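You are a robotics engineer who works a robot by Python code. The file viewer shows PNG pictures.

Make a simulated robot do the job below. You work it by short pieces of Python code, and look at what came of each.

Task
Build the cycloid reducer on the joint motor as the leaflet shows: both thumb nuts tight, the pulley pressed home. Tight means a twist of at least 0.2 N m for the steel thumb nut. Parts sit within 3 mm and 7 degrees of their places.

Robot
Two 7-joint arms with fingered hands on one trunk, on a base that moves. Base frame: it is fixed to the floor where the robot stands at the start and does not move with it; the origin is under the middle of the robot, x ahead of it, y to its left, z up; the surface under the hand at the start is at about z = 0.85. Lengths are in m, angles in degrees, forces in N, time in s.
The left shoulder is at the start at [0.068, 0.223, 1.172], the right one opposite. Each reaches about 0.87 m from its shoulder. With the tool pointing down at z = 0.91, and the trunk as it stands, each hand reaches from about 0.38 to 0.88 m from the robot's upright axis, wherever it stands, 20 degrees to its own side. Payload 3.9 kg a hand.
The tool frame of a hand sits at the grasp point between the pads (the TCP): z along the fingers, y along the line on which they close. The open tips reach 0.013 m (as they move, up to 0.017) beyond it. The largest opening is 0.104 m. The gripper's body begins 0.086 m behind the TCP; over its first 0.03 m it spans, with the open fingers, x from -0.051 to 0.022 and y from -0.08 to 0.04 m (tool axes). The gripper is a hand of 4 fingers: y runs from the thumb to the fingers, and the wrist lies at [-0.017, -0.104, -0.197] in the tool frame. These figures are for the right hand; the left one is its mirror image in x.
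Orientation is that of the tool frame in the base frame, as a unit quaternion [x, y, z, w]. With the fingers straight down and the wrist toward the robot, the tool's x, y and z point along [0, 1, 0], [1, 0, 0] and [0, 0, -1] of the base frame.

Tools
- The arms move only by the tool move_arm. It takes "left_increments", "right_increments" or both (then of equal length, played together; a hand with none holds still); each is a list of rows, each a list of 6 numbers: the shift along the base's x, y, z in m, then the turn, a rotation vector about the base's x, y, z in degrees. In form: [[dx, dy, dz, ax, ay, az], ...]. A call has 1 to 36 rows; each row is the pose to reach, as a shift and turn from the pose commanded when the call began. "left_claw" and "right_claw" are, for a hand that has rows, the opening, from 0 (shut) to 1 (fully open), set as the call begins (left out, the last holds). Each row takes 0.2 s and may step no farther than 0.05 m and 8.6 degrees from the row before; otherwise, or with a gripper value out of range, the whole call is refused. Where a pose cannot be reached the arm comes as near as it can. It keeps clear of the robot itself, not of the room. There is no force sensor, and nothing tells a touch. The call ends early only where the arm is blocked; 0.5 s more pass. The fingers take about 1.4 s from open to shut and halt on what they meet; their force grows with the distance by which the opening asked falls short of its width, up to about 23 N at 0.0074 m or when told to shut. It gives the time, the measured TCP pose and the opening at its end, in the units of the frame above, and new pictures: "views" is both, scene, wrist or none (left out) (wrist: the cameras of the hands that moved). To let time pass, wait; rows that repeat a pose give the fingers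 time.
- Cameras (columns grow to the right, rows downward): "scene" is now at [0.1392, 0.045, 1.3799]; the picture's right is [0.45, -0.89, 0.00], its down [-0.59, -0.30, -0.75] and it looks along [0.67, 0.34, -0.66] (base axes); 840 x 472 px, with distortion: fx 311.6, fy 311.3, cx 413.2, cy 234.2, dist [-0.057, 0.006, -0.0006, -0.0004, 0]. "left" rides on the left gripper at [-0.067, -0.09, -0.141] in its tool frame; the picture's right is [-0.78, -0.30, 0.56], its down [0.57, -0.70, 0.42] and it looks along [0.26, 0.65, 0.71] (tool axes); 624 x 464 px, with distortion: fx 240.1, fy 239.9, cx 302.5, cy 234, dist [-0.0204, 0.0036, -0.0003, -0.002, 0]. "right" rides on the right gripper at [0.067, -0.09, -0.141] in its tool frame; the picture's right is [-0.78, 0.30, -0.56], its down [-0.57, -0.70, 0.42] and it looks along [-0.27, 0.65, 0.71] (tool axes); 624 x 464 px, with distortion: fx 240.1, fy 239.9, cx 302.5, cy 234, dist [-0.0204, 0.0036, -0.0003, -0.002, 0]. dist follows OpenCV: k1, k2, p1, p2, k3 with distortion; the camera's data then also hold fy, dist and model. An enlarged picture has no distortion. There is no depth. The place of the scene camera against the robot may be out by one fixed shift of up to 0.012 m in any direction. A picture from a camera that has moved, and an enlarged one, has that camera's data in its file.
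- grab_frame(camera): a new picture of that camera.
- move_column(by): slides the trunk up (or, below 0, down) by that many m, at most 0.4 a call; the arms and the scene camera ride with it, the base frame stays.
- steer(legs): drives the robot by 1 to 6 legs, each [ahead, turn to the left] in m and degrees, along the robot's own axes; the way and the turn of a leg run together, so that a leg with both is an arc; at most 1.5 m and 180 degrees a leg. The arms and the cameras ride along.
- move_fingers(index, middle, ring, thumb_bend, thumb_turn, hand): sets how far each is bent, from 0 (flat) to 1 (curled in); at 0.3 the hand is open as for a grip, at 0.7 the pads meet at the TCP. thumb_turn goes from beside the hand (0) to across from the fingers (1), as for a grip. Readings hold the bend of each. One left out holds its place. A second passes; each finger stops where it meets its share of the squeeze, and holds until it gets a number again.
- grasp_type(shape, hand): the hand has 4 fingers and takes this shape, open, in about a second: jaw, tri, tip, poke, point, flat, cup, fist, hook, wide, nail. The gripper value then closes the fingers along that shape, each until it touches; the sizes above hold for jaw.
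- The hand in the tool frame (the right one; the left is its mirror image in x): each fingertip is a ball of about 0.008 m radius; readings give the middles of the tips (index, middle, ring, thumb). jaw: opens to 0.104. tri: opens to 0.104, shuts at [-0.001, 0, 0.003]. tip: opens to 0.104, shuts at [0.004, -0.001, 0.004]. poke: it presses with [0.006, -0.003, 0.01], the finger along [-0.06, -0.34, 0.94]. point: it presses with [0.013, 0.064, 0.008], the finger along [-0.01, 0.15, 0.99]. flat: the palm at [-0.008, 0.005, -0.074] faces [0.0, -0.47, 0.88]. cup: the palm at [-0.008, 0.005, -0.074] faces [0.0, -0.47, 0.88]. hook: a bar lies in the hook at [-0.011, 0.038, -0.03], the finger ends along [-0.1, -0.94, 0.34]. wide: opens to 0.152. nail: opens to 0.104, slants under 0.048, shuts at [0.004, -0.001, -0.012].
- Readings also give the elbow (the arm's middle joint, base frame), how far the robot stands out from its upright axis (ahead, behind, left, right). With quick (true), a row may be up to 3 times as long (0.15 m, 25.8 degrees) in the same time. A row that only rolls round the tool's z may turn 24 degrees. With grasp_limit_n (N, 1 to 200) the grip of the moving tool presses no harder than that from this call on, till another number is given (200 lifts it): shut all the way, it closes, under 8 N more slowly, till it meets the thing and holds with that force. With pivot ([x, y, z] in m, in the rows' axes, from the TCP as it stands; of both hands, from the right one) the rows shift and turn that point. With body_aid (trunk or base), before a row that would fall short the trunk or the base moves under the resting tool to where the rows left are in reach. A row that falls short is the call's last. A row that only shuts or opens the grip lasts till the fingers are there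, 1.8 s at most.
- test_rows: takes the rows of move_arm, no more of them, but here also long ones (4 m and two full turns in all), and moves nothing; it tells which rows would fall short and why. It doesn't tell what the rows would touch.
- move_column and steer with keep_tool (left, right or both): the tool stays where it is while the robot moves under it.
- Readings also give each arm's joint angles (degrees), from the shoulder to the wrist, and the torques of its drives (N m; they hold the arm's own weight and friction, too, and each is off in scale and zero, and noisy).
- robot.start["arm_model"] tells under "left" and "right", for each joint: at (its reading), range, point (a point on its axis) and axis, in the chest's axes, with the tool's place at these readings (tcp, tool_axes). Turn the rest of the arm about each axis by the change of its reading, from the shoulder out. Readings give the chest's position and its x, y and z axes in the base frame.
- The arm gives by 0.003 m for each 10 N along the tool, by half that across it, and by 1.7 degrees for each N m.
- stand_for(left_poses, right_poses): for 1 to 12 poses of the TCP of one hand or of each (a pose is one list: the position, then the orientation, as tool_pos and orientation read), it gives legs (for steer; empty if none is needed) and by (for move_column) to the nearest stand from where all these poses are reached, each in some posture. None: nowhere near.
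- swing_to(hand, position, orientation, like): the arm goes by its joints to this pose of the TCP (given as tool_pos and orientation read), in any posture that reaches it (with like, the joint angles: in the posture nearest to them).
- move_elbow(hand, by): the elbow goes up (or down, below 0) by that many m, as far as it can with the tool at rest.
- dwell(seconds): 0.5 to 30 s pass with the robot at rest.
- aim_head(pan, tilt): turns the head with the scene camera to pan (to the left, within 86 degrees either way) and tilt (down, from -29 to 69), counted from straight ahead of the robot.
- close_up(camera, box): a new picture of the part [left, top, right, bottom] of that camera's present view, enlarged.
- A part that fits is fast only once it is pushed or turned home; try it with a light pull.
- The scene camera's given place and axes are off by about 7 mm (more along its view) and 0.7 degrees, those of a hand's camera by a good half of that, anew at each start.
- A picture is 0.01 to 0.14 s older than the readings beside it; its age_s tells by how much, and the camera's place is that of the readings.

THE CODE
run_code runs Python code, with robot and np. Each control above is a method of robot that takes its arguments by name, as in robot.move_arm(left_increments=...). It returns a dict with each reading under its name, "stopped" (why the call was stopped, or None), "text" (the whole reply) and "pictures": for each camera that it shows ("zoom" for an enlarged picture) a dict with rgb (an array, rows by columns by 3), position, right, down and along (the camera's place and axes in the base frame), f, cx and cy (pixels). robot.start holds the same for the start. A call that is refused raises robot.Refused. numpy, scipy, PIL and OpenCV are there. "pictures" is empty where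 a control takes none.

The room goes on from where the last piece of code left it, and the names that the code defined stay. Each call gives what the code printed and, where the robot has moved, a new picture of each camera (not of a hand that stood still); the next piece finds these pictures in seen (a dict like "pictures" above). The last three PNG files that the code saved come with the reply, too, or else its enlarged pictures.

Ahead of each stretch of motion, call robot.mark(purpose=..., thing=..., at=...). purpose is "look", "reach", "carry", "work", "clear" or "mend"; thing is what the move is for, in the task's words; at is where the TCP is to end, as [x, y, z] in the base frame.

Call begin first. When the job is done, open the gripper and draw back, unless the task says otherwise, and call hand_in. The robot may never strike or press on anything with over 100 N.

Request:
begin()

```text
The code runs in /workdir/runs/start0.
time: 0.0
left_tool_pos: [0.3547, 0.4923, 1.216]
left_orientation: [0.707, 0.707, 0.0, 0.0]
left_grip_width: 0.1038
left_shape: jaw
left_bend: [0.3, 0.3, 0.3, 0.3, 0.98]
left_fingertips: [[-0.0118, 0.0584, 0.0029], [0.0109, 0.0603, 0.0039], [0.0348, 0.0604, 0.0004], [0.0011, -0.0602, 0.0013]]
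left_joint angles: [-6.3, 72.7, 63.4, 121.2, 89.9, -112.3, 15.9]
left_joint torques: [4.96, 19.13, 5.04, -0.08, -0.52, 0.62, 0.1]
left_elbow: [0.0645, 0.5091, 1.1109]
right_tool_pos: [0.5005, 0.0664, 1.133]
right_orientation: [0.707, 0.707, 0.0, 0.0]
right_grip_width: 0.1037
right_shape: jaw
right_bend: [0.3, 0.3, 0.3, 0.3, 0.98]
right_fingertips: [[0.0122, 0.0592, 0.0033], [-0.0109, 0.0605, 0.004], [-0.035, 0.059, 0.0006], [0.0005, -0.0597, 0.0019]]
right_joint angles: [100.3, 41.5, -62.9, 96.8, -108.3, 94.0, -105.5]
right_joint torques: [14.27, 5.51, 8.54, -3.04, 0.02, -0.12, 0.07]
right_elbow: [0.3565, -0.2865, 1.2822]
trunk travel left (down, up): [-0.625, 0.315]
robot x, y, heading: [0.0002, -0.0028, -0.3]
stands out: [0.578, 0.235, 0.57, 0.351]
chest position: [-0.0001, -0.0004, 1.1723]
chest axes: [[1.0, 0.0, -0.0001], [0.0, 1.0, -0.0002], [0.0001, 0.0002, 1.0]]
head pan, tilt: [26.7, 41.0]
at 0 s; pictures: scene, right, left
```

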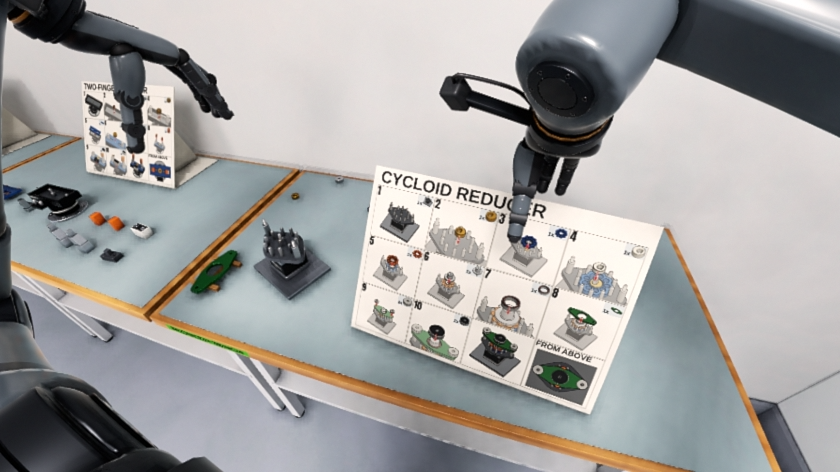

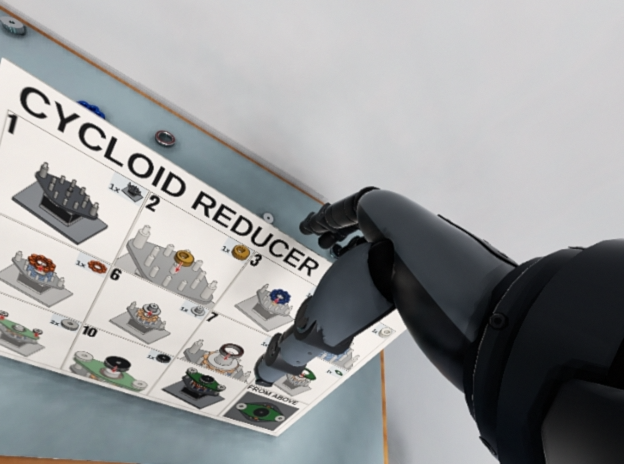

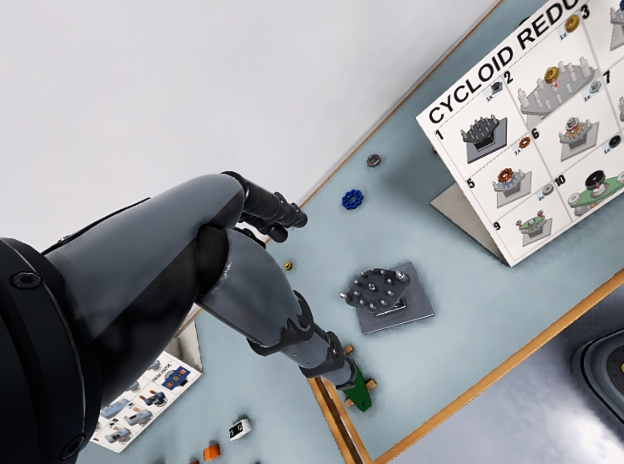

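```python
from PIL import Image
import cv2, json
def sv(p,name):
    Image.fromarray(p['rgb']).save(name)
print(robot.start.keys())
for k,v in robot.start['pictures'].items():
    print(k,{a:(b if a!='rgb' else b.shape) for a,b in v.items()})
r=robot.close_up(camera='scene',box=[350,160,520,290]); sv(r['pictures']['zoom'],'a.png')
print({a:(b if a!='rgb' else b.shape) for a,b in r['pictures']['zoom'].items()})
r=robot.close_up(camera='scene',box=[490,190,670,330]); sv(r['pictures']['zoom'],'b.png')
r=robot.close_up(camera='scene',box=[350,250,530,390]); sv(r['pictures']['zoom'],'c.png')
print(json.dumps(robot.start['arm_model'],default=lambda o:np.array(o).tolist()))
```

```text
dict_keys(['stopped', 'text', 'time', 'left_tool_pos', 'left_orientation', 'left_grip_width', 'left_shape', 'left_bend', 'left_fingertips', 'left_joint angles', 'left_joint torques', 'left_elbow', 'right_tool_pos', 'right_orientation', 'right_grip_width', 'right_shape', 'right_bend', 'right_fingertips', 'right_joint angles', 'right_joint torques', 'right_elbow', 'trunk travel left (down, up)', 'robot x, y, heading', 'stands out', 'chest position', 'chest axes', 'head pan, tilt', 'pictures', 'arm_model'])
scene {'position': array([0.1392, 0.045 , 1.3799]), 'right': array([ 4.495e-01, -8.933e-01,  1.000e-04]), 'down': array([-0.5862, -0.2951, -0.7545]), 'along': array([ 0.674 ,  0.3391, -0.6563]), 'f': 311.6, 'cx': 413.2, 'cy': 234.2, 'fy': 311.3, 'dist': array([-0.057 ,  0.006 , -0.0006, -0.0004,  0.    ]), 'model': 'radial', 'age_s': 0.034, 'rgb': (472, 840, 3)}
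right {'position': array([0.4106, 0.1327, 1.2744]), 'right': array([ 0.2944, -0.7774,  0.5558]), 'down': array([-0.7024, -0.5705, -0.4257]), 'along': array([ 0.648 , -0.2652, -0.714 ]), 'f': 240.1, 'cx': 302.5, 'cy': 234.0, 'fy': 239.9, 'dist': array([-0.0204,  0.0036, -0.0003, -0.002 ,  0.    ]), 'model': 'radial', 'age_s': 0.032, 'rgb': (464, 624, 3)}
left {'position': array([0.2638, 0.4261, 1.356 ]), 'right': array([-0.297 , -0.7759, -0.5565]), 'down': array([-0.7013,  0.5728, -0.4242]), 'along': array([ 0.648 ,  0.2644, -0.7143]), 'f': 240.1, 'cx': 302.5, 'cy': 234.0, 'fy': 239.9, 'dist': array([-0.0204,  0.0036, -0.0003, -0.002 ,  0.    ]), 'model': 'radial', 'age_s': 0.04, 'rgb': (464, 624, 3)}
{'position': array([0.1392, 0.045 , 1.3799]), 'right': array([ 4.495e-01, -8.933e-01,  1.000e-04]), 'down': array([-0.5862, -0.2951, -0.7545]), 'along': array([ 0.674 ,  0.3391, -0.6563]), 'f': 1125.1, 'cx': 339.8, 'cy': 270.8, 'age_s': 0.034, 'rgb': (475, 840, 3)}
{"left": {"at": [-6.29, 72.69, 63.38, 121.21, 89.95, -112.31, 15.88], "range": [[-66.0, 170.0], [-23.0, 147.0], [-147.0, 147.0], [2.0, 144.0], [-164.0, 164.0], [-115.0, 115.0], [-172.0, 172.0]], "point": [[0.0698, 0.1533, 0.0001], [0.0676, 0.2228, 0.0002], [0.0622, 0.3056, -0.0253], [0.0653, 0.507, -0.0609], [0.1244, 0.508, 0.0355], [0.2496, 0.5086, 0.24], [0.2827, 0.5086, 0.1961]], "axis": [[0.0, -0.9553, -0.2957], [0.994, 0.0324, -0.1046], [0.062, -0.9538, 0.2941], [0.8482, -0.1049, -0.5191], [-0.482, 0.2532, -0.8388], [-0.2186, -0.9618, -0.1647], [-0.6019, 0.0001, 0.7986]], "slides": [false, false, false, false, false, false, false], "tcp": [0.3541, 0.4917, 0.0435], "tool_axes": [[0.0002, 1.0, 0.0], [1.0, -0.0002, 0.0001], [0.0001, 0.0, -1.0]]}, "right": {"at": [100.29, 41.47, -62.89, 96.76, -108.25, 94.01, -105.54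], "range": [[-66.0, 170.0], [-23.0, 147.0], [-147.0, 147.0], [2.0, 144.0], [-164.0, 164.0], [-115.0, 115.0], [-172.0, 172.0]], "point": [[0.0698, -0.1537, 0.0001], [0.09, -0.2161, 0.0232], [0.1678, -0.246, 0.0472], [0.3577, -0.2882, 0.1108], [0.4039, -0.1903, 0.1435], [0.3962, 0.0489, 0.1581], [0.4293, 0.049, 0.1142]], "axis": [[0.0, -0.9554, 0.2954], [0.1788, -0.2906, -0.94], [0.8969, -0.3447, 0.2771], [-0.3435, -0.1482, 0.9274], [0.1711, 0.9611, 0.2169], [-0.7694, 0.2679, -0.5799], [0.6019, 0.0002, -0.7985]], "slides": [false, false, false, false, false, false, false], "tcp": [0.5006, 0.0658, -0.0384], "tool_axes": [[-0.0002, 1.0, 0.0001], [1.0, 0.0002, 0.0002], [0.0002, 0.0001, -1.0]]}}
at 0 s; pictures: a.png, b.png, c.png
```

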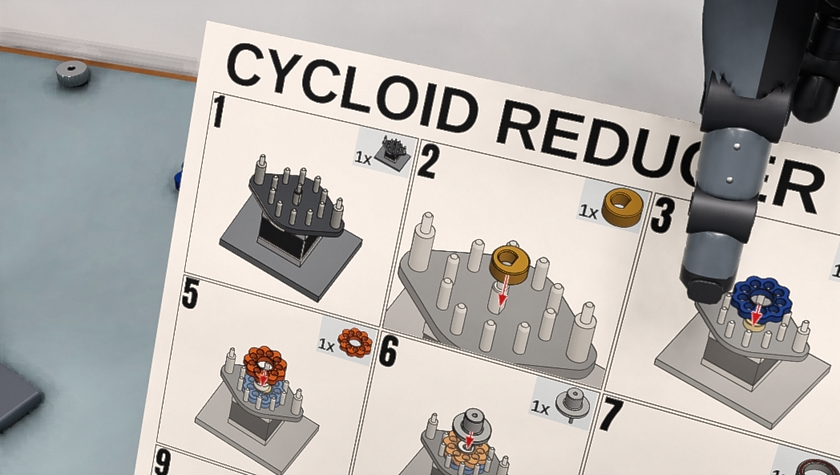

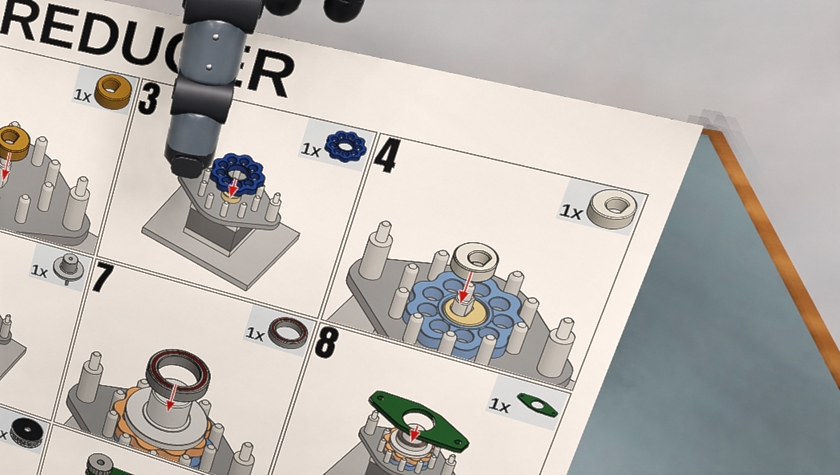

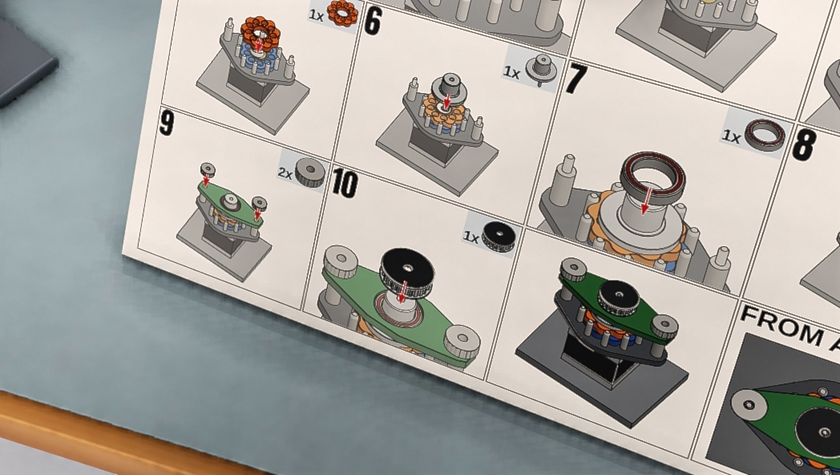

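```python
def zoom(cam,box,name=None):
    r=robot.close_up(camera=cam,box=[int(b) for b in box]); p=r['pictures']['zoom']
    if name: sv(p,name)
    return p
def zc(cam,cx,cy,w,name=None):
    h=w*472/840 if cam=='scene' else w*464/624
    return zoom(cam,[cx-w/2,cy-h/2,cx+w/2,cy+h/2],name)
zc('scene',462,235,110,'a.png')
zc('scene',590,272,110,'b.png')
zc('scene',555,370,130,'c.png')
```

```text
at 0 s; pictures: a.png, b.png, c.png
```

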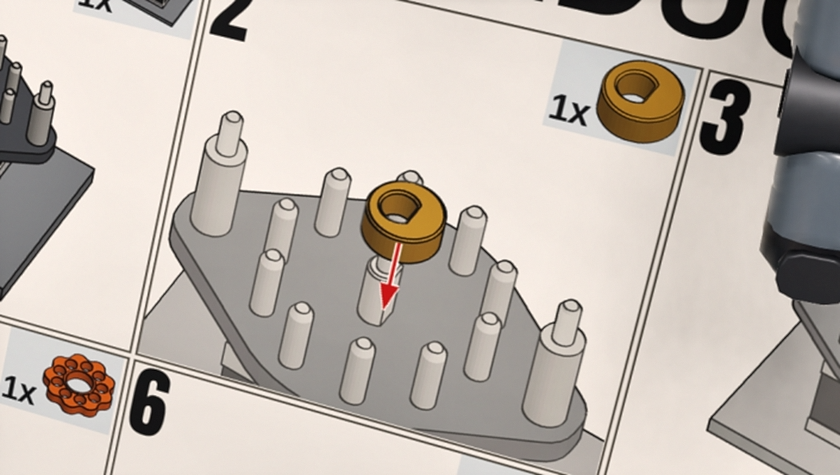

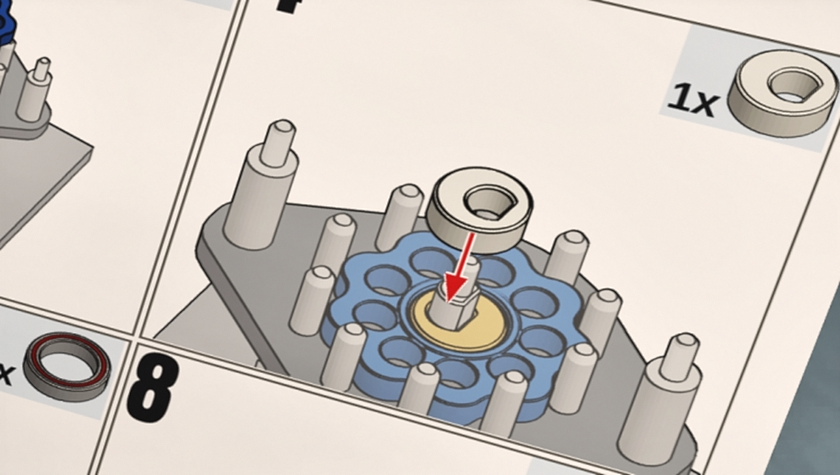

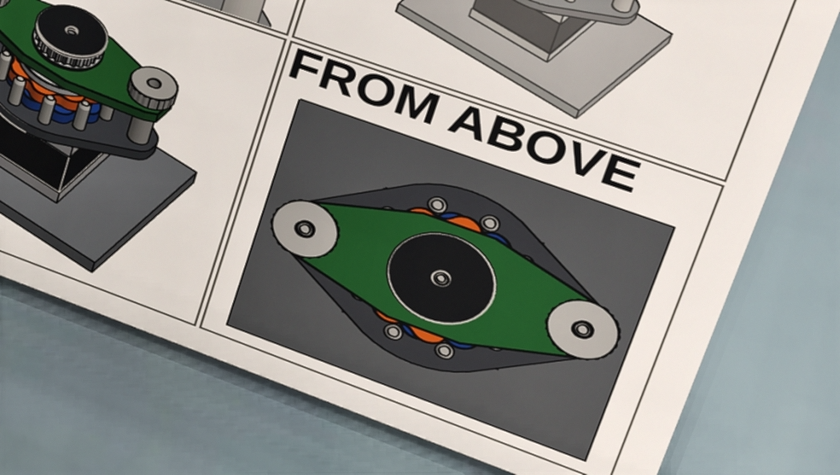

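```python
zc('scene',420,275,130,'a.png')
zc('scene',285,255,140,'b.png')
zc('scene',310,200,180,'c.png')
```

```text
at 0 s; pictures: a.png, b.png, c.png
```

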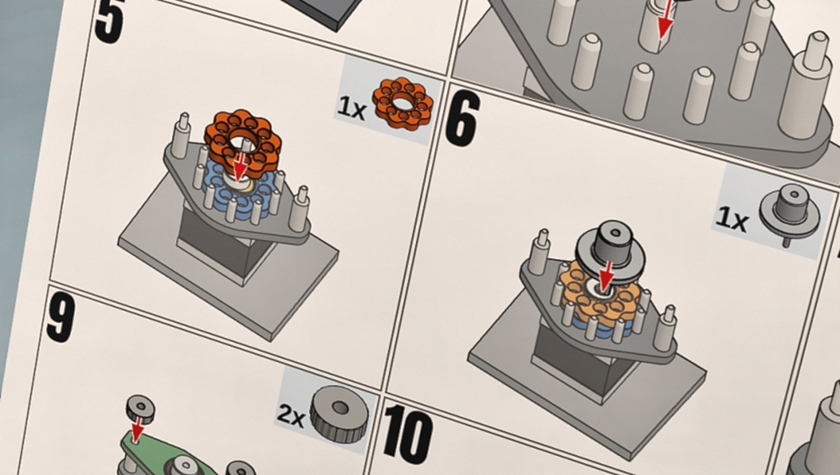

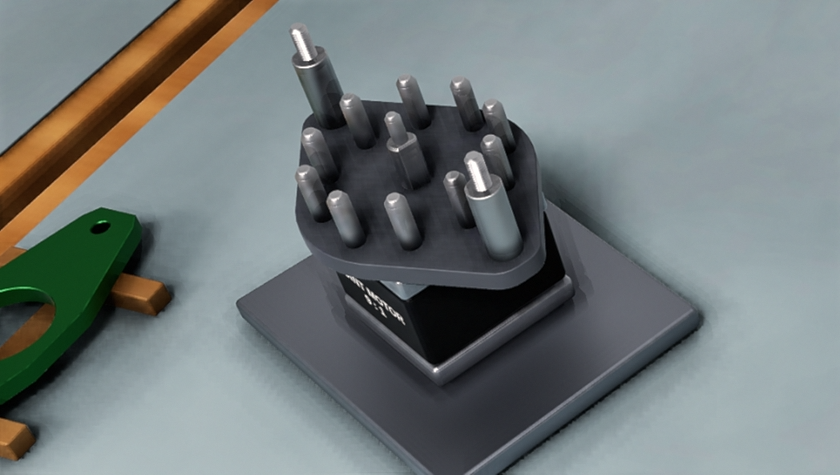

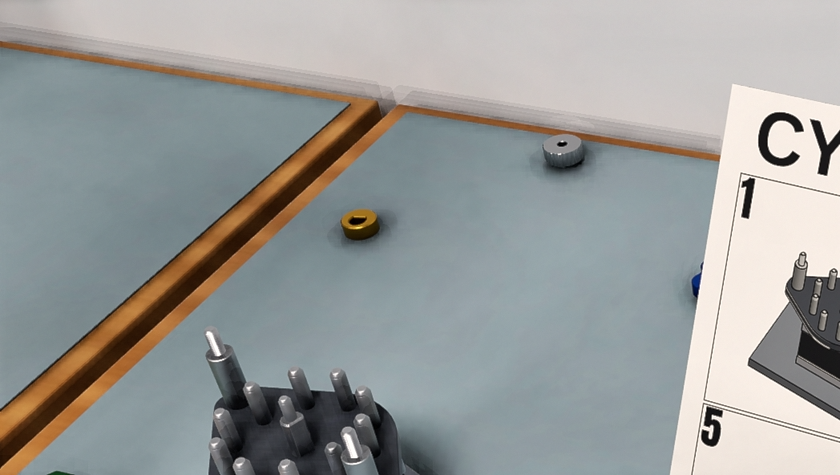

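```python
zc('left',370,190,200,'a.png')
zc('right',150,120,300,'b.png')
zc('left',385,300,130,'c.png')
```

```text
at 0 s; pictures: a.png, b.png, c.png
```

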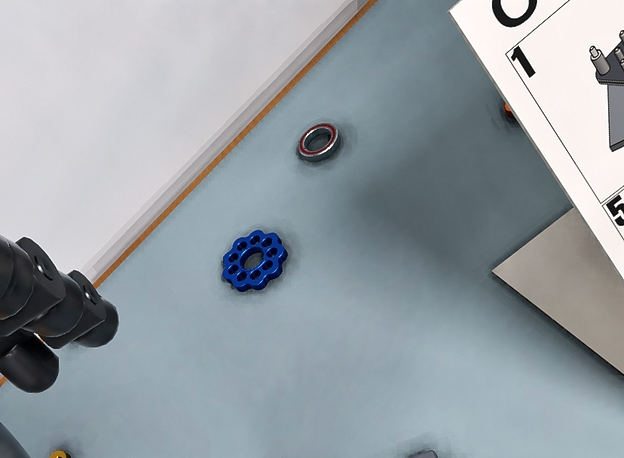

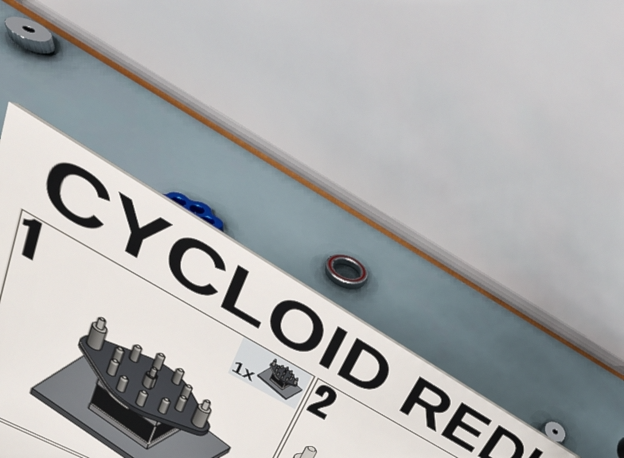

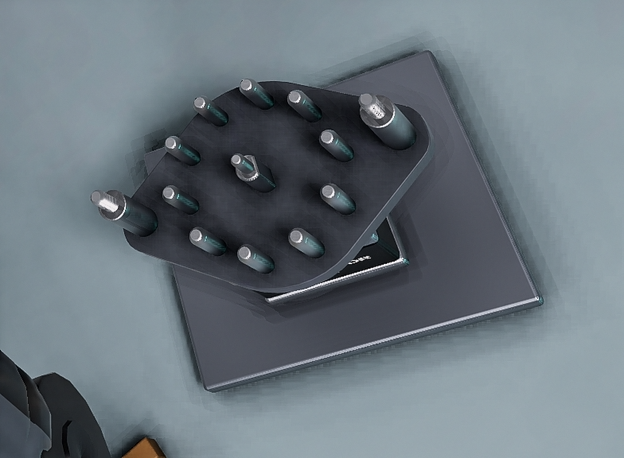

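```python
from scipy.spatial.transform import Rotation as Rot
np.set_printoptions(precision=4,suppress=True,linewidth=160)
def ray(p,u,v):
    fy=p.get('fy',p['f'])
    if 'dist' in p and p['dist'] is not None:
        K=np.array([[p['f'],0,p['cx']],[0,fy,p['cy']],[0,0,1.]])
        xy=cv2.undistortPointsIter(np.array([[[u,v]]],float),K,np.array(p['dist'],float),None,None,(3,50,1e-9))[0,0]
    else: xy=np.array([(u-p['cx'])/p['f'],(v-p['cy'])/fy])
    d=np.array(p['right'])*xy[0]+np.array(p['down'])*xy[1]+np.array(p['along'])
    return np.array(p['position'],float),d/np.linalg.norm(d)
def onz(p,u,v,z):
    o,d=ray(p,u,v); return o+d*(z-o[2])/d[2]
def proj(p,X):
    X=np.atleast_2d(X)-np.array(p['position'])
    c=np.stack([X@p['right'],X@p['down'],X@p['along']],1)
    x=c[:,0]/c[:,2]; y=c[:,1]/c[:,2]
    if 'dist' in p and p['dist'] is not None:
        k1,k2,p1,p2,k3=p['dist']; r2=x*x+y*y; s=1+k1*r2+k2*r2*r2+k3*r2**3
        x,y=x*s+2*p1*x*y+p2*(r2+2*x*x), y*s+p1*(r2+2*y*y)+2*p2*x*y
    return np.stack([p['f']*x+p['cx'],p.get('fy',p['f'])*y+p['cy']],1).squeeze()
def tri(rs):
    A=np.zeros((3,3));b=np.zeros(3)
    for o,d in rs:
        M=np.eye(3)-np.outer(d,d);A+=M;b+=M@o
    X=np.linalg.solve(A,b)
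    return X,[float(np.linalg.norm(np.cross(X-o,d))) for o,d in rs]
S0=robot.start['pictures']['scene'];L0=robot.start['pictures']['left'];R0=robot.start['pictures']['right']
zs=zc('scene',285,255,140); zl=zc('left',385,300,130)
for nm,a,b in [('shaft',(393,116),(238,160)),('postL',(298,28),(97,197)),('postR',(474,155),(367,100)),('base corner1',(700,315),(430,50)),('base corner',(240,303),(205,388))]:
    print(nm,tri([ray(zs,*a),ray(zl,*b)]))
for nm,p,uv in [('ycam',S0,(295,196)),('nut',S0,(339,180)),('cover',S0,(214,271)),('blue',L0,(352,199)),('bearing',L0,(374,160)),('bearingR',R0,(164,138)),('ycamL',L0,(288,265)),('nutR',R0,(12,25)),('?',R0,(268,217)),('orange',L0,(435,152)),
   ('leaf BL',S0,(351,326)),('leaf BR',S0,(590,414)),('leafBL L',L0,(511,267)),('leaf back',L0,(430,203)),('tblFL',S0,(150,320)),('tblBL',S0,(302,171)),('tblBR',S0,(668,227)),('tblF',S0,(680,470)),('tblR',S0,(780,470))]:
    print(nm,onz(p,*uv,0.853))
print('leaf TL',tri([ray(S0,377,166),ray(L0,416,117),ray(R0,1,58)]))
print('leaf TR',tri([ray(S0,663,226),ray(R0,412,322)]))
print('leaf BL',tri([ray(S0,351,326),ray(L0,511,267)]))
print('leaf BR',tri([ray(S0,590,414),ray(R0,276,436)]))
```

```text
shaft (array([0.4301, 0.4918, 0.9763]), [0.0029476195040989, 0.0029476195040986338])
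postL (array([0.44  , 0.5408, 0.9898]), [0.003065934323714025, 0.003065934323714047])
postR (array([0.4203, 0.4429, 0.9864]), [0.0028235152392458622, 0.002823515239246116])
base corner1 (array([0.4706, 0.415 , 0.8757]), [0.0026184372996608993, 0.002618437299660814])
base corner (array([0.3934, 0.5664, 0.8842]), [0.002111636773986571, 0.0021116367739866123])
ycam [0.6769 0.7163 0.853 ]
nut [0.8114 0.6522 0.853 ]
cover [0.3566 0.6706 0.853 ]
blue [0.7155 0.4394 0.853 ]
bearing [0.7848 0.3284 0.853 ]
bearingR [0.781 0.335 0.853]
ycamL [0.6572 0.6896 0.853 ]
nutR [0.7867 0.6289 0.853 ]
? [0.7723 0.0703 0.853 ]
orange [0.6784 0.2162 0.853 ]
leaf BL [0.3842 0.3029 0.853 ]
leaf BR [ 0.4179 -0.1287  0.853 ]
leafBL L [0.3776 0.2901 0.853 ]
leaf back [0.5686 0.3074 0.853 ]
tblFL [0.2039 0.6736 0.853 ]
tblBL [0.803  0.8022 0.853 ]
tblBR [ 1.0226 -0.2968  0.853 ]
tblF [ 0.3912 -0.2568  0.853 ]
tblR [ 0.4516 -0.3973  0.853 ]
leaf TL (array([0.5275, 0.3052, 1.1188]), [0.007471303469225744, 0.0014655544012877589, 0.006813906143659122])
leaf TR (array([ 0.5643, -0.1099,  1.1113]), [0.013850008472122873, 0.013850008472122869])
leaf BL (array([0.3748, 0.2945, 0.8706]), [0.0011757306278486212, 0.0011757306278486117])
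leaf BR (array([ 0.4191, -0.1261,  0.8433]), [0.00610514392902955, 0.006105143929029576])
at 0 s; pictures: 014_zoom.png, 015_zoom.png
```

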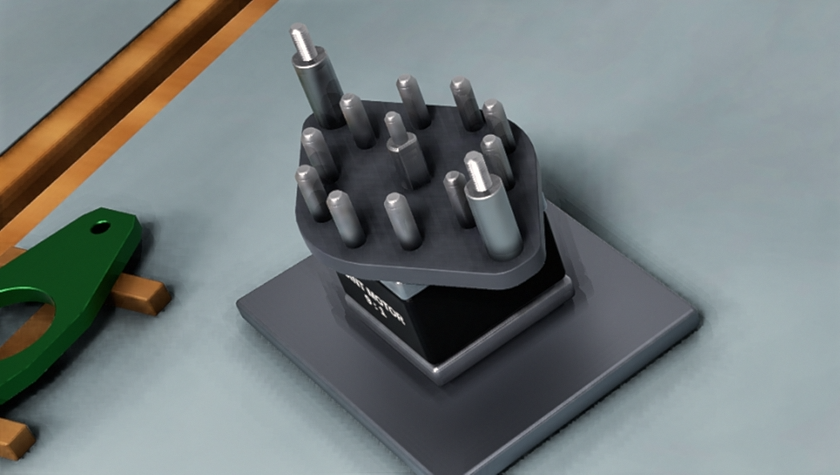

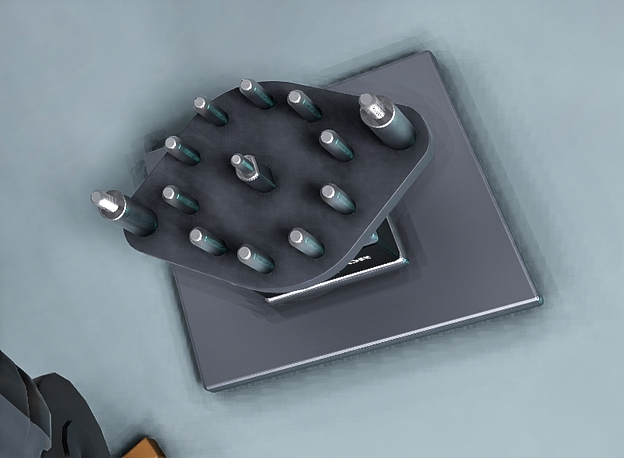

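```python
a=zc('left',540,350,170,'a.png')
b=zc('scene',230,370,330,'b.png')
c=zc('scene',215,275,110,'c.png')
print(robot.start['text'][:200])
print([m for m in dir(robot) if not m.startswith('_')])
```

```text
Traceback (most recent call last):
  File "code6", line 2, in <module>
    a=zc('left',540,350,170,'a.png')
  File "code2", line 8, in zc
    return zoom(cam,[cx-w/2,cy-h/2,cx+w/2,cy+h/2],name)
  File "code2", line 3, in zoom
    r=robot.close_up(camera=cam,box=[int(b) for b in box]); p=r['pictures']['zoom']
Refused: 625 is not a number from 0 to 624
at 0 s; pictures: none, as the robot has not moved
```

```python
def zc(cam,cx,cy,w,name=None):
    W,H=(840,472) if cam=='scene' else (624,464)
    h=w*H/W
    l=min(max(cx-w/2,0),W-w); t=min(max(cy-h/2,0),H-h)
    return zoom(cam,[round(l),round(t),min(W,round(l+w)),min(H,round(t+h))],name)
a=zc('left',540,350,240,'a.png')
b=zc('scene',230,370,400,'b.png')
c=zc('scene',215,275,110,'c.png')
print([m for m in dir(robot) if not m.startswith('_')])
for uv in [(571,365),(585,420),(600,315),(624,303)]:
    print(onz(L0,*uv,0.2),onz(L0,*uv,0.35))
for uv in [(280,408),(298,414),(110,338)]:
    print(onz(S0,*uv,0.0),onz(S0,*uv,0.35))
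```

```text
['Refused', 'start']
[0.1988 0.202  0.2   ] [0.2073 0.2311 0.35  ]
[0.0791 0.2773 0.2   ] [0.1031 0.2966 0.35  ]
[0.2807 0.0372 0.2   ] [0.2785 0.0876 0.35  ]
[ 0.2831 -0.0339  0.2   ] [0.2806 0.0258 0.35  ]
[0.3154 0.7567 0.    ] [0.2707 0.5762 0.35  ]
[0.3328 0.6735 0.    ] [0.2837 0.5141 0.35  ]
[0.1409 1.7732 0.    ] [0.1405 1.3349 0.35  ]
at 0 s; pictures: a.png, b.png, c.png
```

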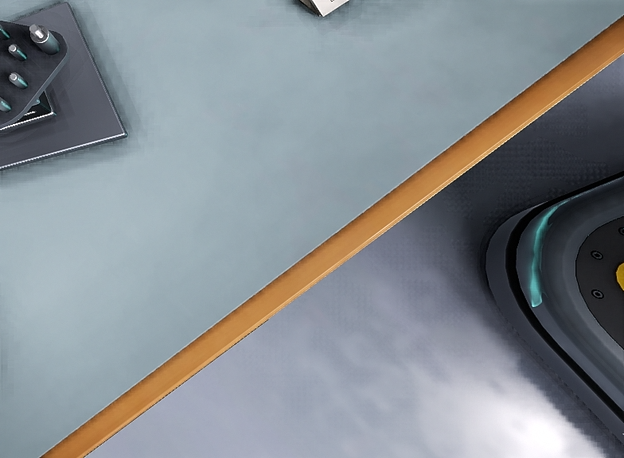

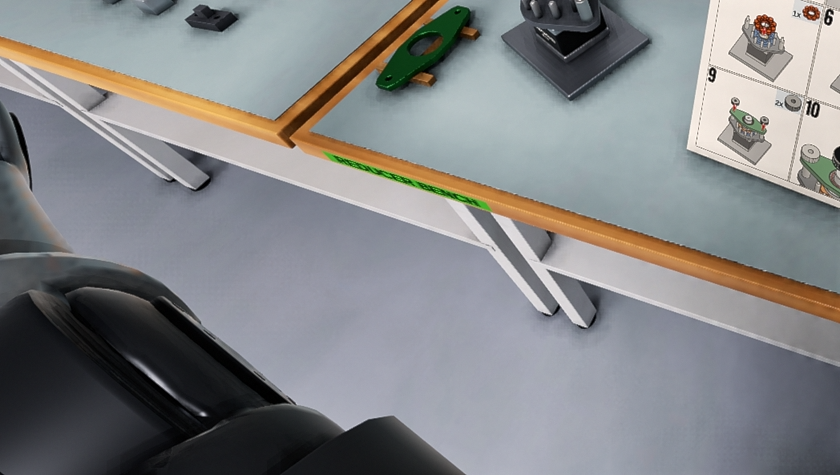

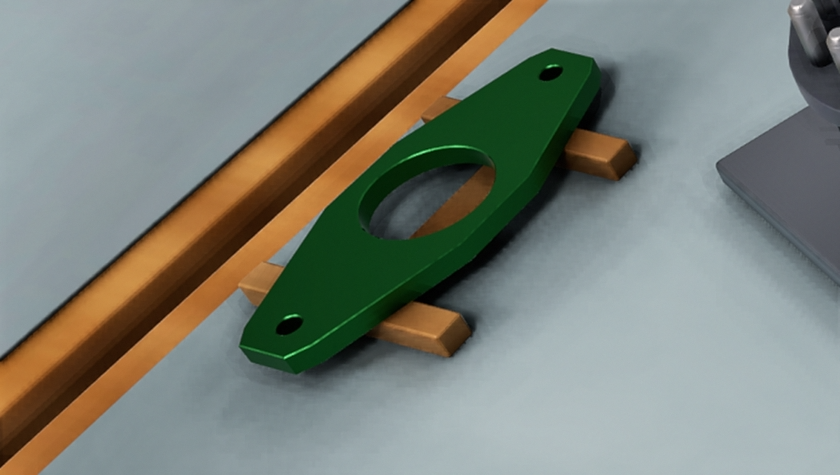

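```python
robot.mark(purpose='look',thing='parts behind the leaflet',at=[0.5005,0.0664,1.383])
r=robot.move_column(by=0.25)
print(r['text'])
```

```text
time: 3.7
left_tool_pos: [0.3537, 0.4922, 1.4658]
left_orientation: [0.707, 0.707, 0.0, 0.0]
left_grip_width: 0.1038
left_shape: jaw
left_bend: [0.3, 0.3, 0.3, 0.3, 0.98]
left_fingertips: [[-0.0118, 0.0584, 0.0029], [0.0109, 0.0603, 0.0039], [0.0348, 0.0604, 0.0004], [0.0011, -0.0602, 0.0013]]
left_joint angles: [-6.3, 72.8, 63.5, 121.1, 90.1, -112.4, 15.9]
left_joint torques: [5.68, 19.96, 5.43, -0.17, -0.46, 0.55, 0.12]
left_elbow: [0.0656, 0.5074, 1.3612]
right_tool_pos: [0.5012, 0.0665, 1.3832]
right_orientation: [0.707, 0.707, 0.0, 0.0]
right_grip_width: 0.1037
right_shape: jaw
right_bend: [0.3, 0.3, 0.3, 0.3, 0.98]
right_fingertips: [[0.0122, 0.0592, 0.0033], [-0.0109, 0.0605, 0.004], [-0.0348, 0.0602, -0.0006], [0.0005, -0.0597, 0.0019]]
right_joint angles: [100.5, 41.5, -63.0, 96.7, -108.1, 94.0, -105.6]
right_joint torques: [14.48, 5.61, 8.57, -3.17, 0.08, -0.06, 0.03]
right_elbow: [0.3579, -0.2894, 1.5348]
trunk travel left (down, up): [-0.875, 0.065]
robot x, y, heading: [0.0002, -0.0028, -0.3]
stands out: [0.579, 0.235, 0.57, 0.351]
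chest position: [0.0007, 0.0015, 1.42]
chest axes: [[1.0, 0.0, -0.0004], [0.0, 1.0, -0.0003], [0.0004, 0.0003, 1.0]]
head pan, tilt: [26.7, 41.0]
at 4 s; pictures: scene, right, left
```

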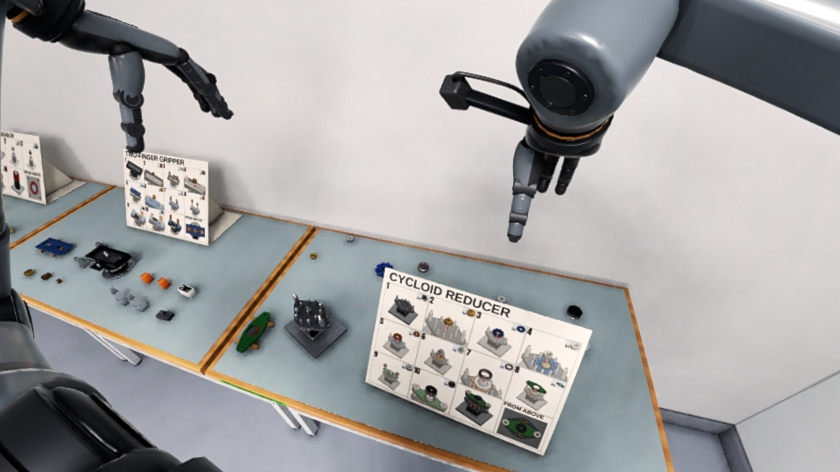

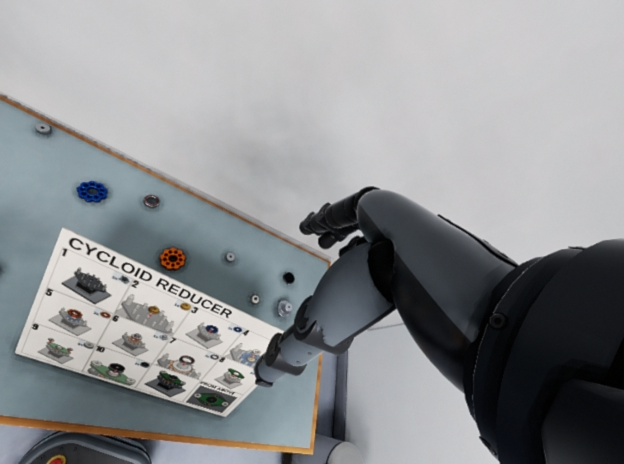

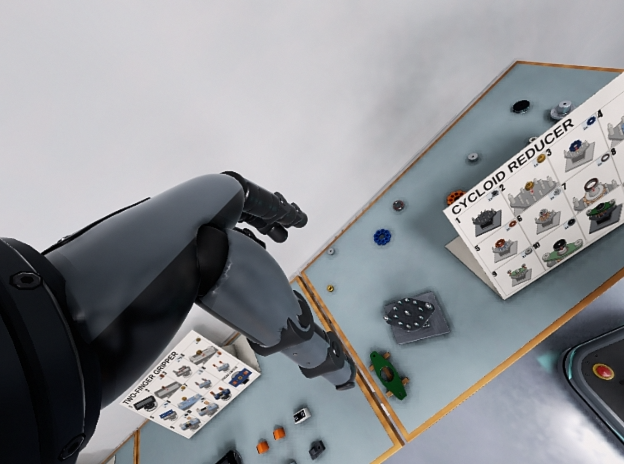

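```python
S1,L1,R1=seen['scene'],seen['left'],seen['right']
za=zc('right',255,283,105,'a.png')
zb=zc('right',130,215,150,'b.png')
zd=zc('left',520,130,130,'c.png')
```

```text
at 4 s; pictures: a.png, b.png, c.png
```

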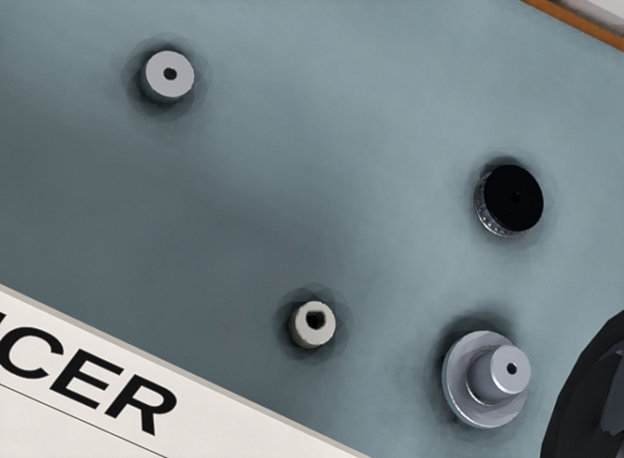

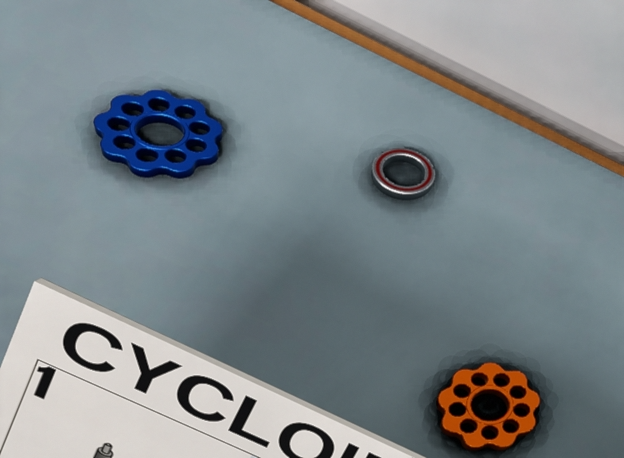

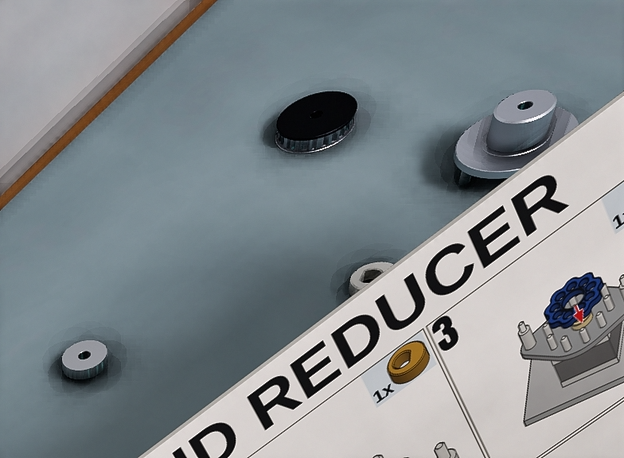

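```python
print('nut2',tri([ray(za,170,74),ray(zd,84,355)]))
print('pulley',tri([ray(za,515,197),ray(zd,316,114)]))
print('hub top',tri([ray(za,511,369),ray(zd,525,105)]))
print('wcam',tri([ray(za,315,321),ray(zd,373,275)]))
print('blue',tri([ray(zb,160,131),ray(L1,382,237)]))
print('bearing',tri([ray(zb,404,170),ray(L1,398,205)]))
print('orange',onz(zb,490,404,0.868))
print('nut1',tri([ray(R1,43,128),ray(L1,331,251),ray(S1,350,237)]))
print('ycam',tri([ray(L1,331,288),ray(S1,313,255),ray(S0,295,196),ray(L0,288,265)]))
print('leaf TL',tri([ray(S1,386,268),ray(L1,443,210),ray(R1,62,228),ray(L0,416,117),ray(R0,1,58)]))
print('leaf TR',tri([ray(S0,663,226),ray(S1,592,330)]))
print('leaf BL',tri([ray(S1,365,381),ray(L1,503,299),ray(R1,15,353),ray(L0,511,267)]))
print('leaf BR',tri([ray(S1,544,455),ray(R1,224,417),ray(R0,276,436)]))
print('leaf back',tri([ray(L1,445,245),ray(L0,430,203)]))
for nm,p,uv in [('FL',L1,(405,444)),('BL',L1,(301,274)),('BR',L1,(517,61)),('FR',R1,(312,454)),('F',R1,(0,423)),('BR',R1,(331,262)),('cover',L1,(388,374))]:
    print(nm,onz(p,*uv,0.86))
for z in (0.2,0.3):
  for p,uv in [(R1,(60,431)),(R1,(150,460)),(R1,(110,436)),(L1,(563,360)),(L1,(585,335)),(L1,(624,322)),(L1,(600,430))]: print(onz(p,*uv,z))
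```

```text
nut2 (array([0.7505, 0.0731, 0.8912]), [0.0008397606475171974, 0.0008397606475171785])
pulley (array([ 0.7895, -0.112 ,  0.9102]), [0.00019017887992098614, 0.0001901788799209508])
hub top (array([ 0.6877, -0.1295,  0.9445]), [0.0015369500476489478, 0.0015369500476488383])
wcam (array([ 0.6773, -0.0458,  0.8994]), [0.001804172728631134, 0.0018041727286312265])
blue (array([0.7103, 0.438 , 0.8625]), [0.0034404879946458677, 0.0034404879946456435])
bearing (array([0.7754, 0.3305, 0.8698]), [0.0018690324894934526, 0.0018690324894934445])
orange [0.6713 0.1932 0.868 ]
nut1 (array([0.7705, 0.6131, 0.8885]), [0.0066641572333085266, 0.008806893490132878, 0.01040413254487444])
ycam (array([0.6382, 0.6726, 0.8893]), [0.0040580332284292165, 0.01029732909782054, 0.0029029019148206956, 0.00741998481376883])
leaf TL (array([0.5293, 0.3049, 1.1164]), [0.007022674427063699, 0.0022342518972632832, 0.0005916181815328705, 0.0007860246804344929, 0.0052175872326764615])
leaf TR (array([ 0.5602, -0.1116,  1.1284]), [0.0004339490317755158, 0.0004339490317755176])
leaf BL (array([0.3791, 0.2935, 0.8679]), [0.004103030624295317, 0.0032775899065574984, 0.0058284414733876504, 0.004814384997819165])
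leaf BR (array([ 0.4189, -0.1237,  0.84  ]), [0.007207539078718359, 0.004613112917254139, 0.002930549492933452])
leaf back (array([0.5797, 0.3013, 0.8338]), [0.0016302301327721779, 0.0016302301327721916])
FL [0.2027 0.6683 0.86  ]
BL [0.7699 0.7733 0.86  ]
BR [ 0.9939 -0.2853  0.86  ]
FR [ 0.4169 -0.3749  0.86  ]
F [0.3008 0.2339 0.86  ]
BR [ 0.9853 -0.2708  0.86  ]
cover [0.344  0.6312 0.86  ]
[0.2155 0.1749 0.2   ]
[ 0.2195 -0.1485  0.2   ]
[0.2444 0.0251 0.2   ]
[0.2062 0.1607 0.2   ]
[0.2479 0.0412 0.2   ]
[ 0.2375 -0.0829  0.2   ]
[0.0057 0.2283 0.2   ]
[0.2304 0.1717 0.3   ]
[ 0.2341 -0.1272  0.3   ]
[0.2571 0.0332 0.3   ]
[0.2103 0.1796 0.3   ]
[0.249  0.0685 0.3   ]
[ 0.2394 -0.0467  0.3   ]
[0.0241 0.2423 0.3   ]
at 4 s; pictures: none, as the robot has not moved
```

```python
import time, os
print(os.cpu_count())
from scipy.optimize import least_squares
AM=robot.start['arm_model']
def rodr(a,t):
    K=np.array([[0,-a[2],a[1]],[a[2],0,-a[0]],[-a[1],a[0],0]]);return np.eye(3)+np.sin(t)*K+(1-np.cos(t))*K@K
ARM={h:dict(at=np.array(AM[h]['at']),rng=np.array(AM[h]['range']),pt=np.array(AM[h]['point']),ax=np.array([np.array(a)/np.linalg.norm(a) for a in AM[h]['axis']]),tcp=np.array(AM[h]['tcp']),R=Rot.from_matrix(np.array(AM[h]['tool_axes']).T).as_matrix()) for h in ('left','right')}
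def fk(h,q):
    A=ARM[h];R=np.eye(3);t=np.zeros(3);P=[];W=[]
    for i in range(7):
        P.append(R@A['pt'][i]+t);W.append(R@A['ax'][i])
        Ri=rodr(A['ax'][i],np.radians(q[i]-A['at'][i]))
        t=t+R@(A['pt'][i]-Ri@A['pt'][i]);R=R@Ri
    return R@A['tcp']+t,R@A['R'],np.array(P),np.array(W)
def jac(h,q):
    p,R,P,W=fk(h,q); return p,R,P,np.vstack([np.cross(W,p-P).T,W.T])
def ik(h,p,R,q0,it=60,qpref=None,margin=3):
    q=np.array(q0,float);A=ARM[h]
    for k in range(it):
        pc,Rc,P,J=jac(h,q)
        e=np.r_[p-pc,0.25*Rot.from_matrix(R@Rc.T).as_rotvec()];J=J.copy();J[3:]*=0.25
        if np.linalg.norm(e)<2e-4 and k>0: return q,True
        dq=J.T@np.linalg.solve(J@J.T+2e-4*np.eye(6),e)
        m=np.abs(dq).max()
        if m>0.35:dq*=0.35/m
        q=np.clip(q+np.degrees(dq),A['rng'][:,0]+margin,A['rng'][:,1]-margin)
    return q,np.linalg.norm(e)<1e-3
RD=np.array([[0,1,0],[1,0,0],[0,0,-1.]]).T
def Rz(a): return rodr([0,0,1],np.radians(a))
def Rdown(yaw): return Rz(yaw)@RD
for h in ('left','right'):
    p,R,P,W=fk(h,r[h+'_joint angles']);print(p+r['chest position'],r[h+'_tool_pos']);print(P+r['chest position'],r[h+'_elbow'])
    print(np.linalg.norm(P[3]-P[1]),np.linalg.norm(P[5]-P[3]))
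```

```text
2
[0.3543 0.4933 1.4642] [0.3537, 0.4922, 1.4658]
[[0.0705 0.1548 1.4201]
 [0.0683 0.2243 1.4202]
 [0.0629 0.3071 1.3949]
 [0.066  0.5086 1.3597]
 [0.1249 0.5097 1.4562]
 [0.2499 0.5104 1.6608]
 [0.283  0.5103 1.6169]] [0.0656, 0.5074, 1.3612]
0.29070284464081264 0.35285952662321185
[0.5012 0.0673 1.3824] [0.5012, 0.0665, 1.3832]
[[ 0.0705 -0.1522  1.4201]
 [ 0.0907 -0.2146  1.4433]
 [ 0.1684 -0.2444  1.4676]
 [ 0.3581 -0.2865  1.5318]
 [ 0.4043 -0.1886  1.5645]
 [ 0.3967  0.0506  1.5789]
 [ 0.4298  0.0507  1.535 ]] [0.3579, -0.2894, 1.5348]
0.29074983040765306 0.3425681592558794
at 4 s; pictures: none, as the robot has not moved
```

```python
TZ=0.862
parts=dict(ycam=(0.655,0.69,0.87),nut1=(0.785,0.625,0.87),blue=(0.71,0.438,0.87),bearing=(0.778,0.33,0.87),orange=(0.675,0.198,0.87),nut2=(0.765,0.07,0.87),wcam=(0.69,-0.05,0.87),hub=(0.71,-0.14,0.90),pulley=(0.812,-0.12,0.87),cover=(0.35,0.645,0.875),motor=(0.435,0.495,0.96))
# leaflet as a point cloud
TL=np.array([0.529,0.305,1.118]);TR=np.array([0.562,-0.113,1.122]);BL=np.array([0.379,0.294,0.86]);BR=np.array([0.415,-0.125,0.86]);KL=np.array([0.575,0.305,0.86]);KR=np.array([0.61,-0.11,0.86])
def quad(a,b,c,d,n=15,m=10):
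    s=np.linspace(0,1,n)[:,None,None];t=np.linspace(0,1,m)[None,:,None]
    return ((a*(1-s)+b*s)*(1-t)+(c*(1-s)+d*s)*t).reshape(-1,3)
LEAF=np.vstack([quad(TL,TR,BL,BR,22,12),quad(TL,TR,KL,KR,22,8)])
wn=np.array([np.cos(np.radians(11.7)),np.sin(np.radians(11.7)),0]);wd=wn@np.array([0.77,0.773,0])+0.01
def segd(Pts,a,b):
    ab=b-a;t=np.clip((Pts-a)@ab/(ab@ab+1e-12),0,1);return np.sqrt((((a+t[:,None]*ab)-Pts)**2).sum(1)).min()
def handcaps(h,p,R):
    s=1 if h=='right' else -1
    T=lambda x,y,z:p+R@np.array([s*x,y,z])
    return [(T(-0.017,-0.104,-0.197),T(-0.017,-0.05,-0.125),0.05),(T(-0.017,-0.05,-0.125),T(-0.013,0.0,-0.08),0.042),(T(0.067,-0.09,-0.141),T(0.067,-0.1,-0.16),0.028),(T(-0.013,0.02,-0.06),T(-0.013,0.02,-0.01),0.03)]
def clear(h,p,R,Sh,El,Wr):
    caps=handcaps(h,p,R)+[(El,Wr,0.05),(Sh,El,0.06)]
    c=min(segd(LEAF,a,b)-r for a,b,r in caps)
    w=min(min(wd-wn@a,wd-wn@b)-r for a,b,r in caps[:3]+caps[4:5])
    return min(c,w+0.01)
def geo_ok(h,st,tp,yaw):
    x,y,hd,H=st;s=1 if h=='right' else -1
    Rb=Rz(hd);C=np.array([x,y,H]);Sh=C+Rb@np.array([0.075,-s*0.22,0.01]);R=Rdown(yaw);p=np.array(tp)
    Wr=p+R@np.array([-s*0.017,-0.104,-0.197]);d=np.linalg.norm(Wr-Sh)
    if d>0.62 or d<0.25:return -1
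    u=(Wr-Sh)/d;a=(0.29**2-0.345**2+d*d)/(2*d);rr=np.sqrt(max(0.29**2-a*a,0))
    e1=np.cross(u,[0,0,1.]);e1/=np.linalg.norm(e1);e2=np.cross(e1,u)
    hx=R@np.array([0,0.6019,0.7985]);best=-1
    for ph in np.radians([-60,-30,0,30,60]):
        El=Sh+a*u+rr*(s*e1*np.cos(ph)+e2*np.sin(ph))
        f=(Wr-El)/0.345
        if f@hx<np.cos(np.radians(108)):continue
        # body
        body=C+Rb@np.array([0,0,0.]);Bp=np.array([body+np.array([0,0,z]) for z in (-0.3,-0.15,0,0.15)])
        if segd(Bp,El,Wr)<0.2: continue
        best=max(best,clear(h,p,R,Sh,El,Wr))
    return best
def report(st,names=None):
    for nm,tp in parts.items():
        if names and nm not in names: continue
        for h in ('left','right'):
            ok=[(yw,geo_ok(h,st,tp,yw)) for yw in range(-180,180,15)]
            g=[yw for yw,c in ok if c>0.015]
            if g:print('  ',nm,h,g,round(max(c for _,c in ok),3))
for st in [(0.15,0.2,11,1.48),(0.2,0.12,20,1.48),(0.12,0.3,0,1.45)]:
    print(st);report(st)
o,d=ray(S0,278,387);
for z in (0.2,0.3,0.35,0.4):print(o+d*(z-o[2])/d[2],onz(S0,420,432,z))
```

```text
(0.15, 0.2, 11, 1.48)
   ycam left [15, 30, 45, 60] 0.117
   blue left [-30, -15, 0, 15, 30, 45] 0.096
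   orange right [90] 0.015
   nut2 right [-45, -30, -15, 0, 15, 30, 45] 0.044
   wcam right [-105, -90, -75] 0.039
   hub right [-105, -90, -75, -60, 45, 60] 0.069
   cover left [-180, -165, -150, -135, -120, -105, -90, -75, -60, -45, -30, -15, 0, 15, 30, 45, 60, 75, 90, 105, 120, 135, 150, 165] 0.325
   motor left [-180, -165, -150, -135, -120, -105, -90, -75, -60, -45, -30, -15, 0, 15, 30, 45, 60, 75, 90, 105, 120, 135, 150, 165] 0.169
   motor right [-15, 0, 15, 30, 45, 60, 75, 90, 105, 120, 135] 0.145
(0.2, 0.12, 20, 1.48)
   blue left [-15, 0, 15, 30, 45, 60] 0.079
   orange right [90, 105, 120] 0.066
   nut2 right [-75, -60, -45, -30, -15, 0, 15, 30, 45, 60, 75, 90] 0.094
   wcam right [-180, -165, -150, -135, -120, -105, -90, -75, 90, 105, 120, 135, 150, 165] 0.06
   hub right [-180, -165, -150, -135, -120, -105, -90, -75, -60, 45, 60, 75, 90, 105, 120, 135, 150, 165] 0.091
   pulley right [-90, -75, -60, -45, -30, -15, 0, 15, 30, 45] 0.097
   cover left [-180, -165, -150, -135, -120, -105, -90, -75, -60, -45, -30, -15, 0, 15, 30, 45, 60, 75, 90, 105, 120, 135, 150, 165] 0.325
   motor left [-180, -165, -150, -135, -120, -105, -90, -75, -60, -45, -30, -15, 0, 15, 30, 45, 60, 75, 90, 105, 120, 135, 150, 165] 0.169
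   motor right [15, 30, 45, 60, 75, 90, 105, 120] 0.143
(0.12, 0.3, 0, 1.45)
   ycam left [-45, -30, -15, 0, 15, 30, 45, 60, 75, 90, 105] 0.117
   blue left [-60, -45, -30, -15, 0, 15, 30, 45, 60] 0.096
   hub right [-75] 0.018
   cover left [-180, -165, -150, -135, -120, -105, -90, -75, -60, -45, -30, -15, 0, 15, 30, 45, 60, 75, 90, 105, 120, 135, 150, 165] 0.325
   cover right [60, 75] 0.188
   motor left [-180, -165, -150, -135, -120, -105, -90, -75, -60, -45, -30, -15, 0, 15, 30, 45, 60, 75, 90, 105, 120, 135, 150, 165] 0.169
   motor right [-60, -45, -30, -15, 0, 15, 30, 45, 60, 75, 90, 105, 120, 135, 150, 165] 0.145
[0.3429 0.7142 0.2   ] [0.4501 0.1754 0.2   ]
[0.3256 0.6575 0.3   ] [0.4237 0.1643 0.3   ]
[0.317  0.6291 0.35  ] [0.4106 0.1588 0.35  ]
[0.3084 0.6008 0.4   ] [0.3974 0.1533 0.4   ]
at 4 s; pictures: none, as the robot has not moved
```

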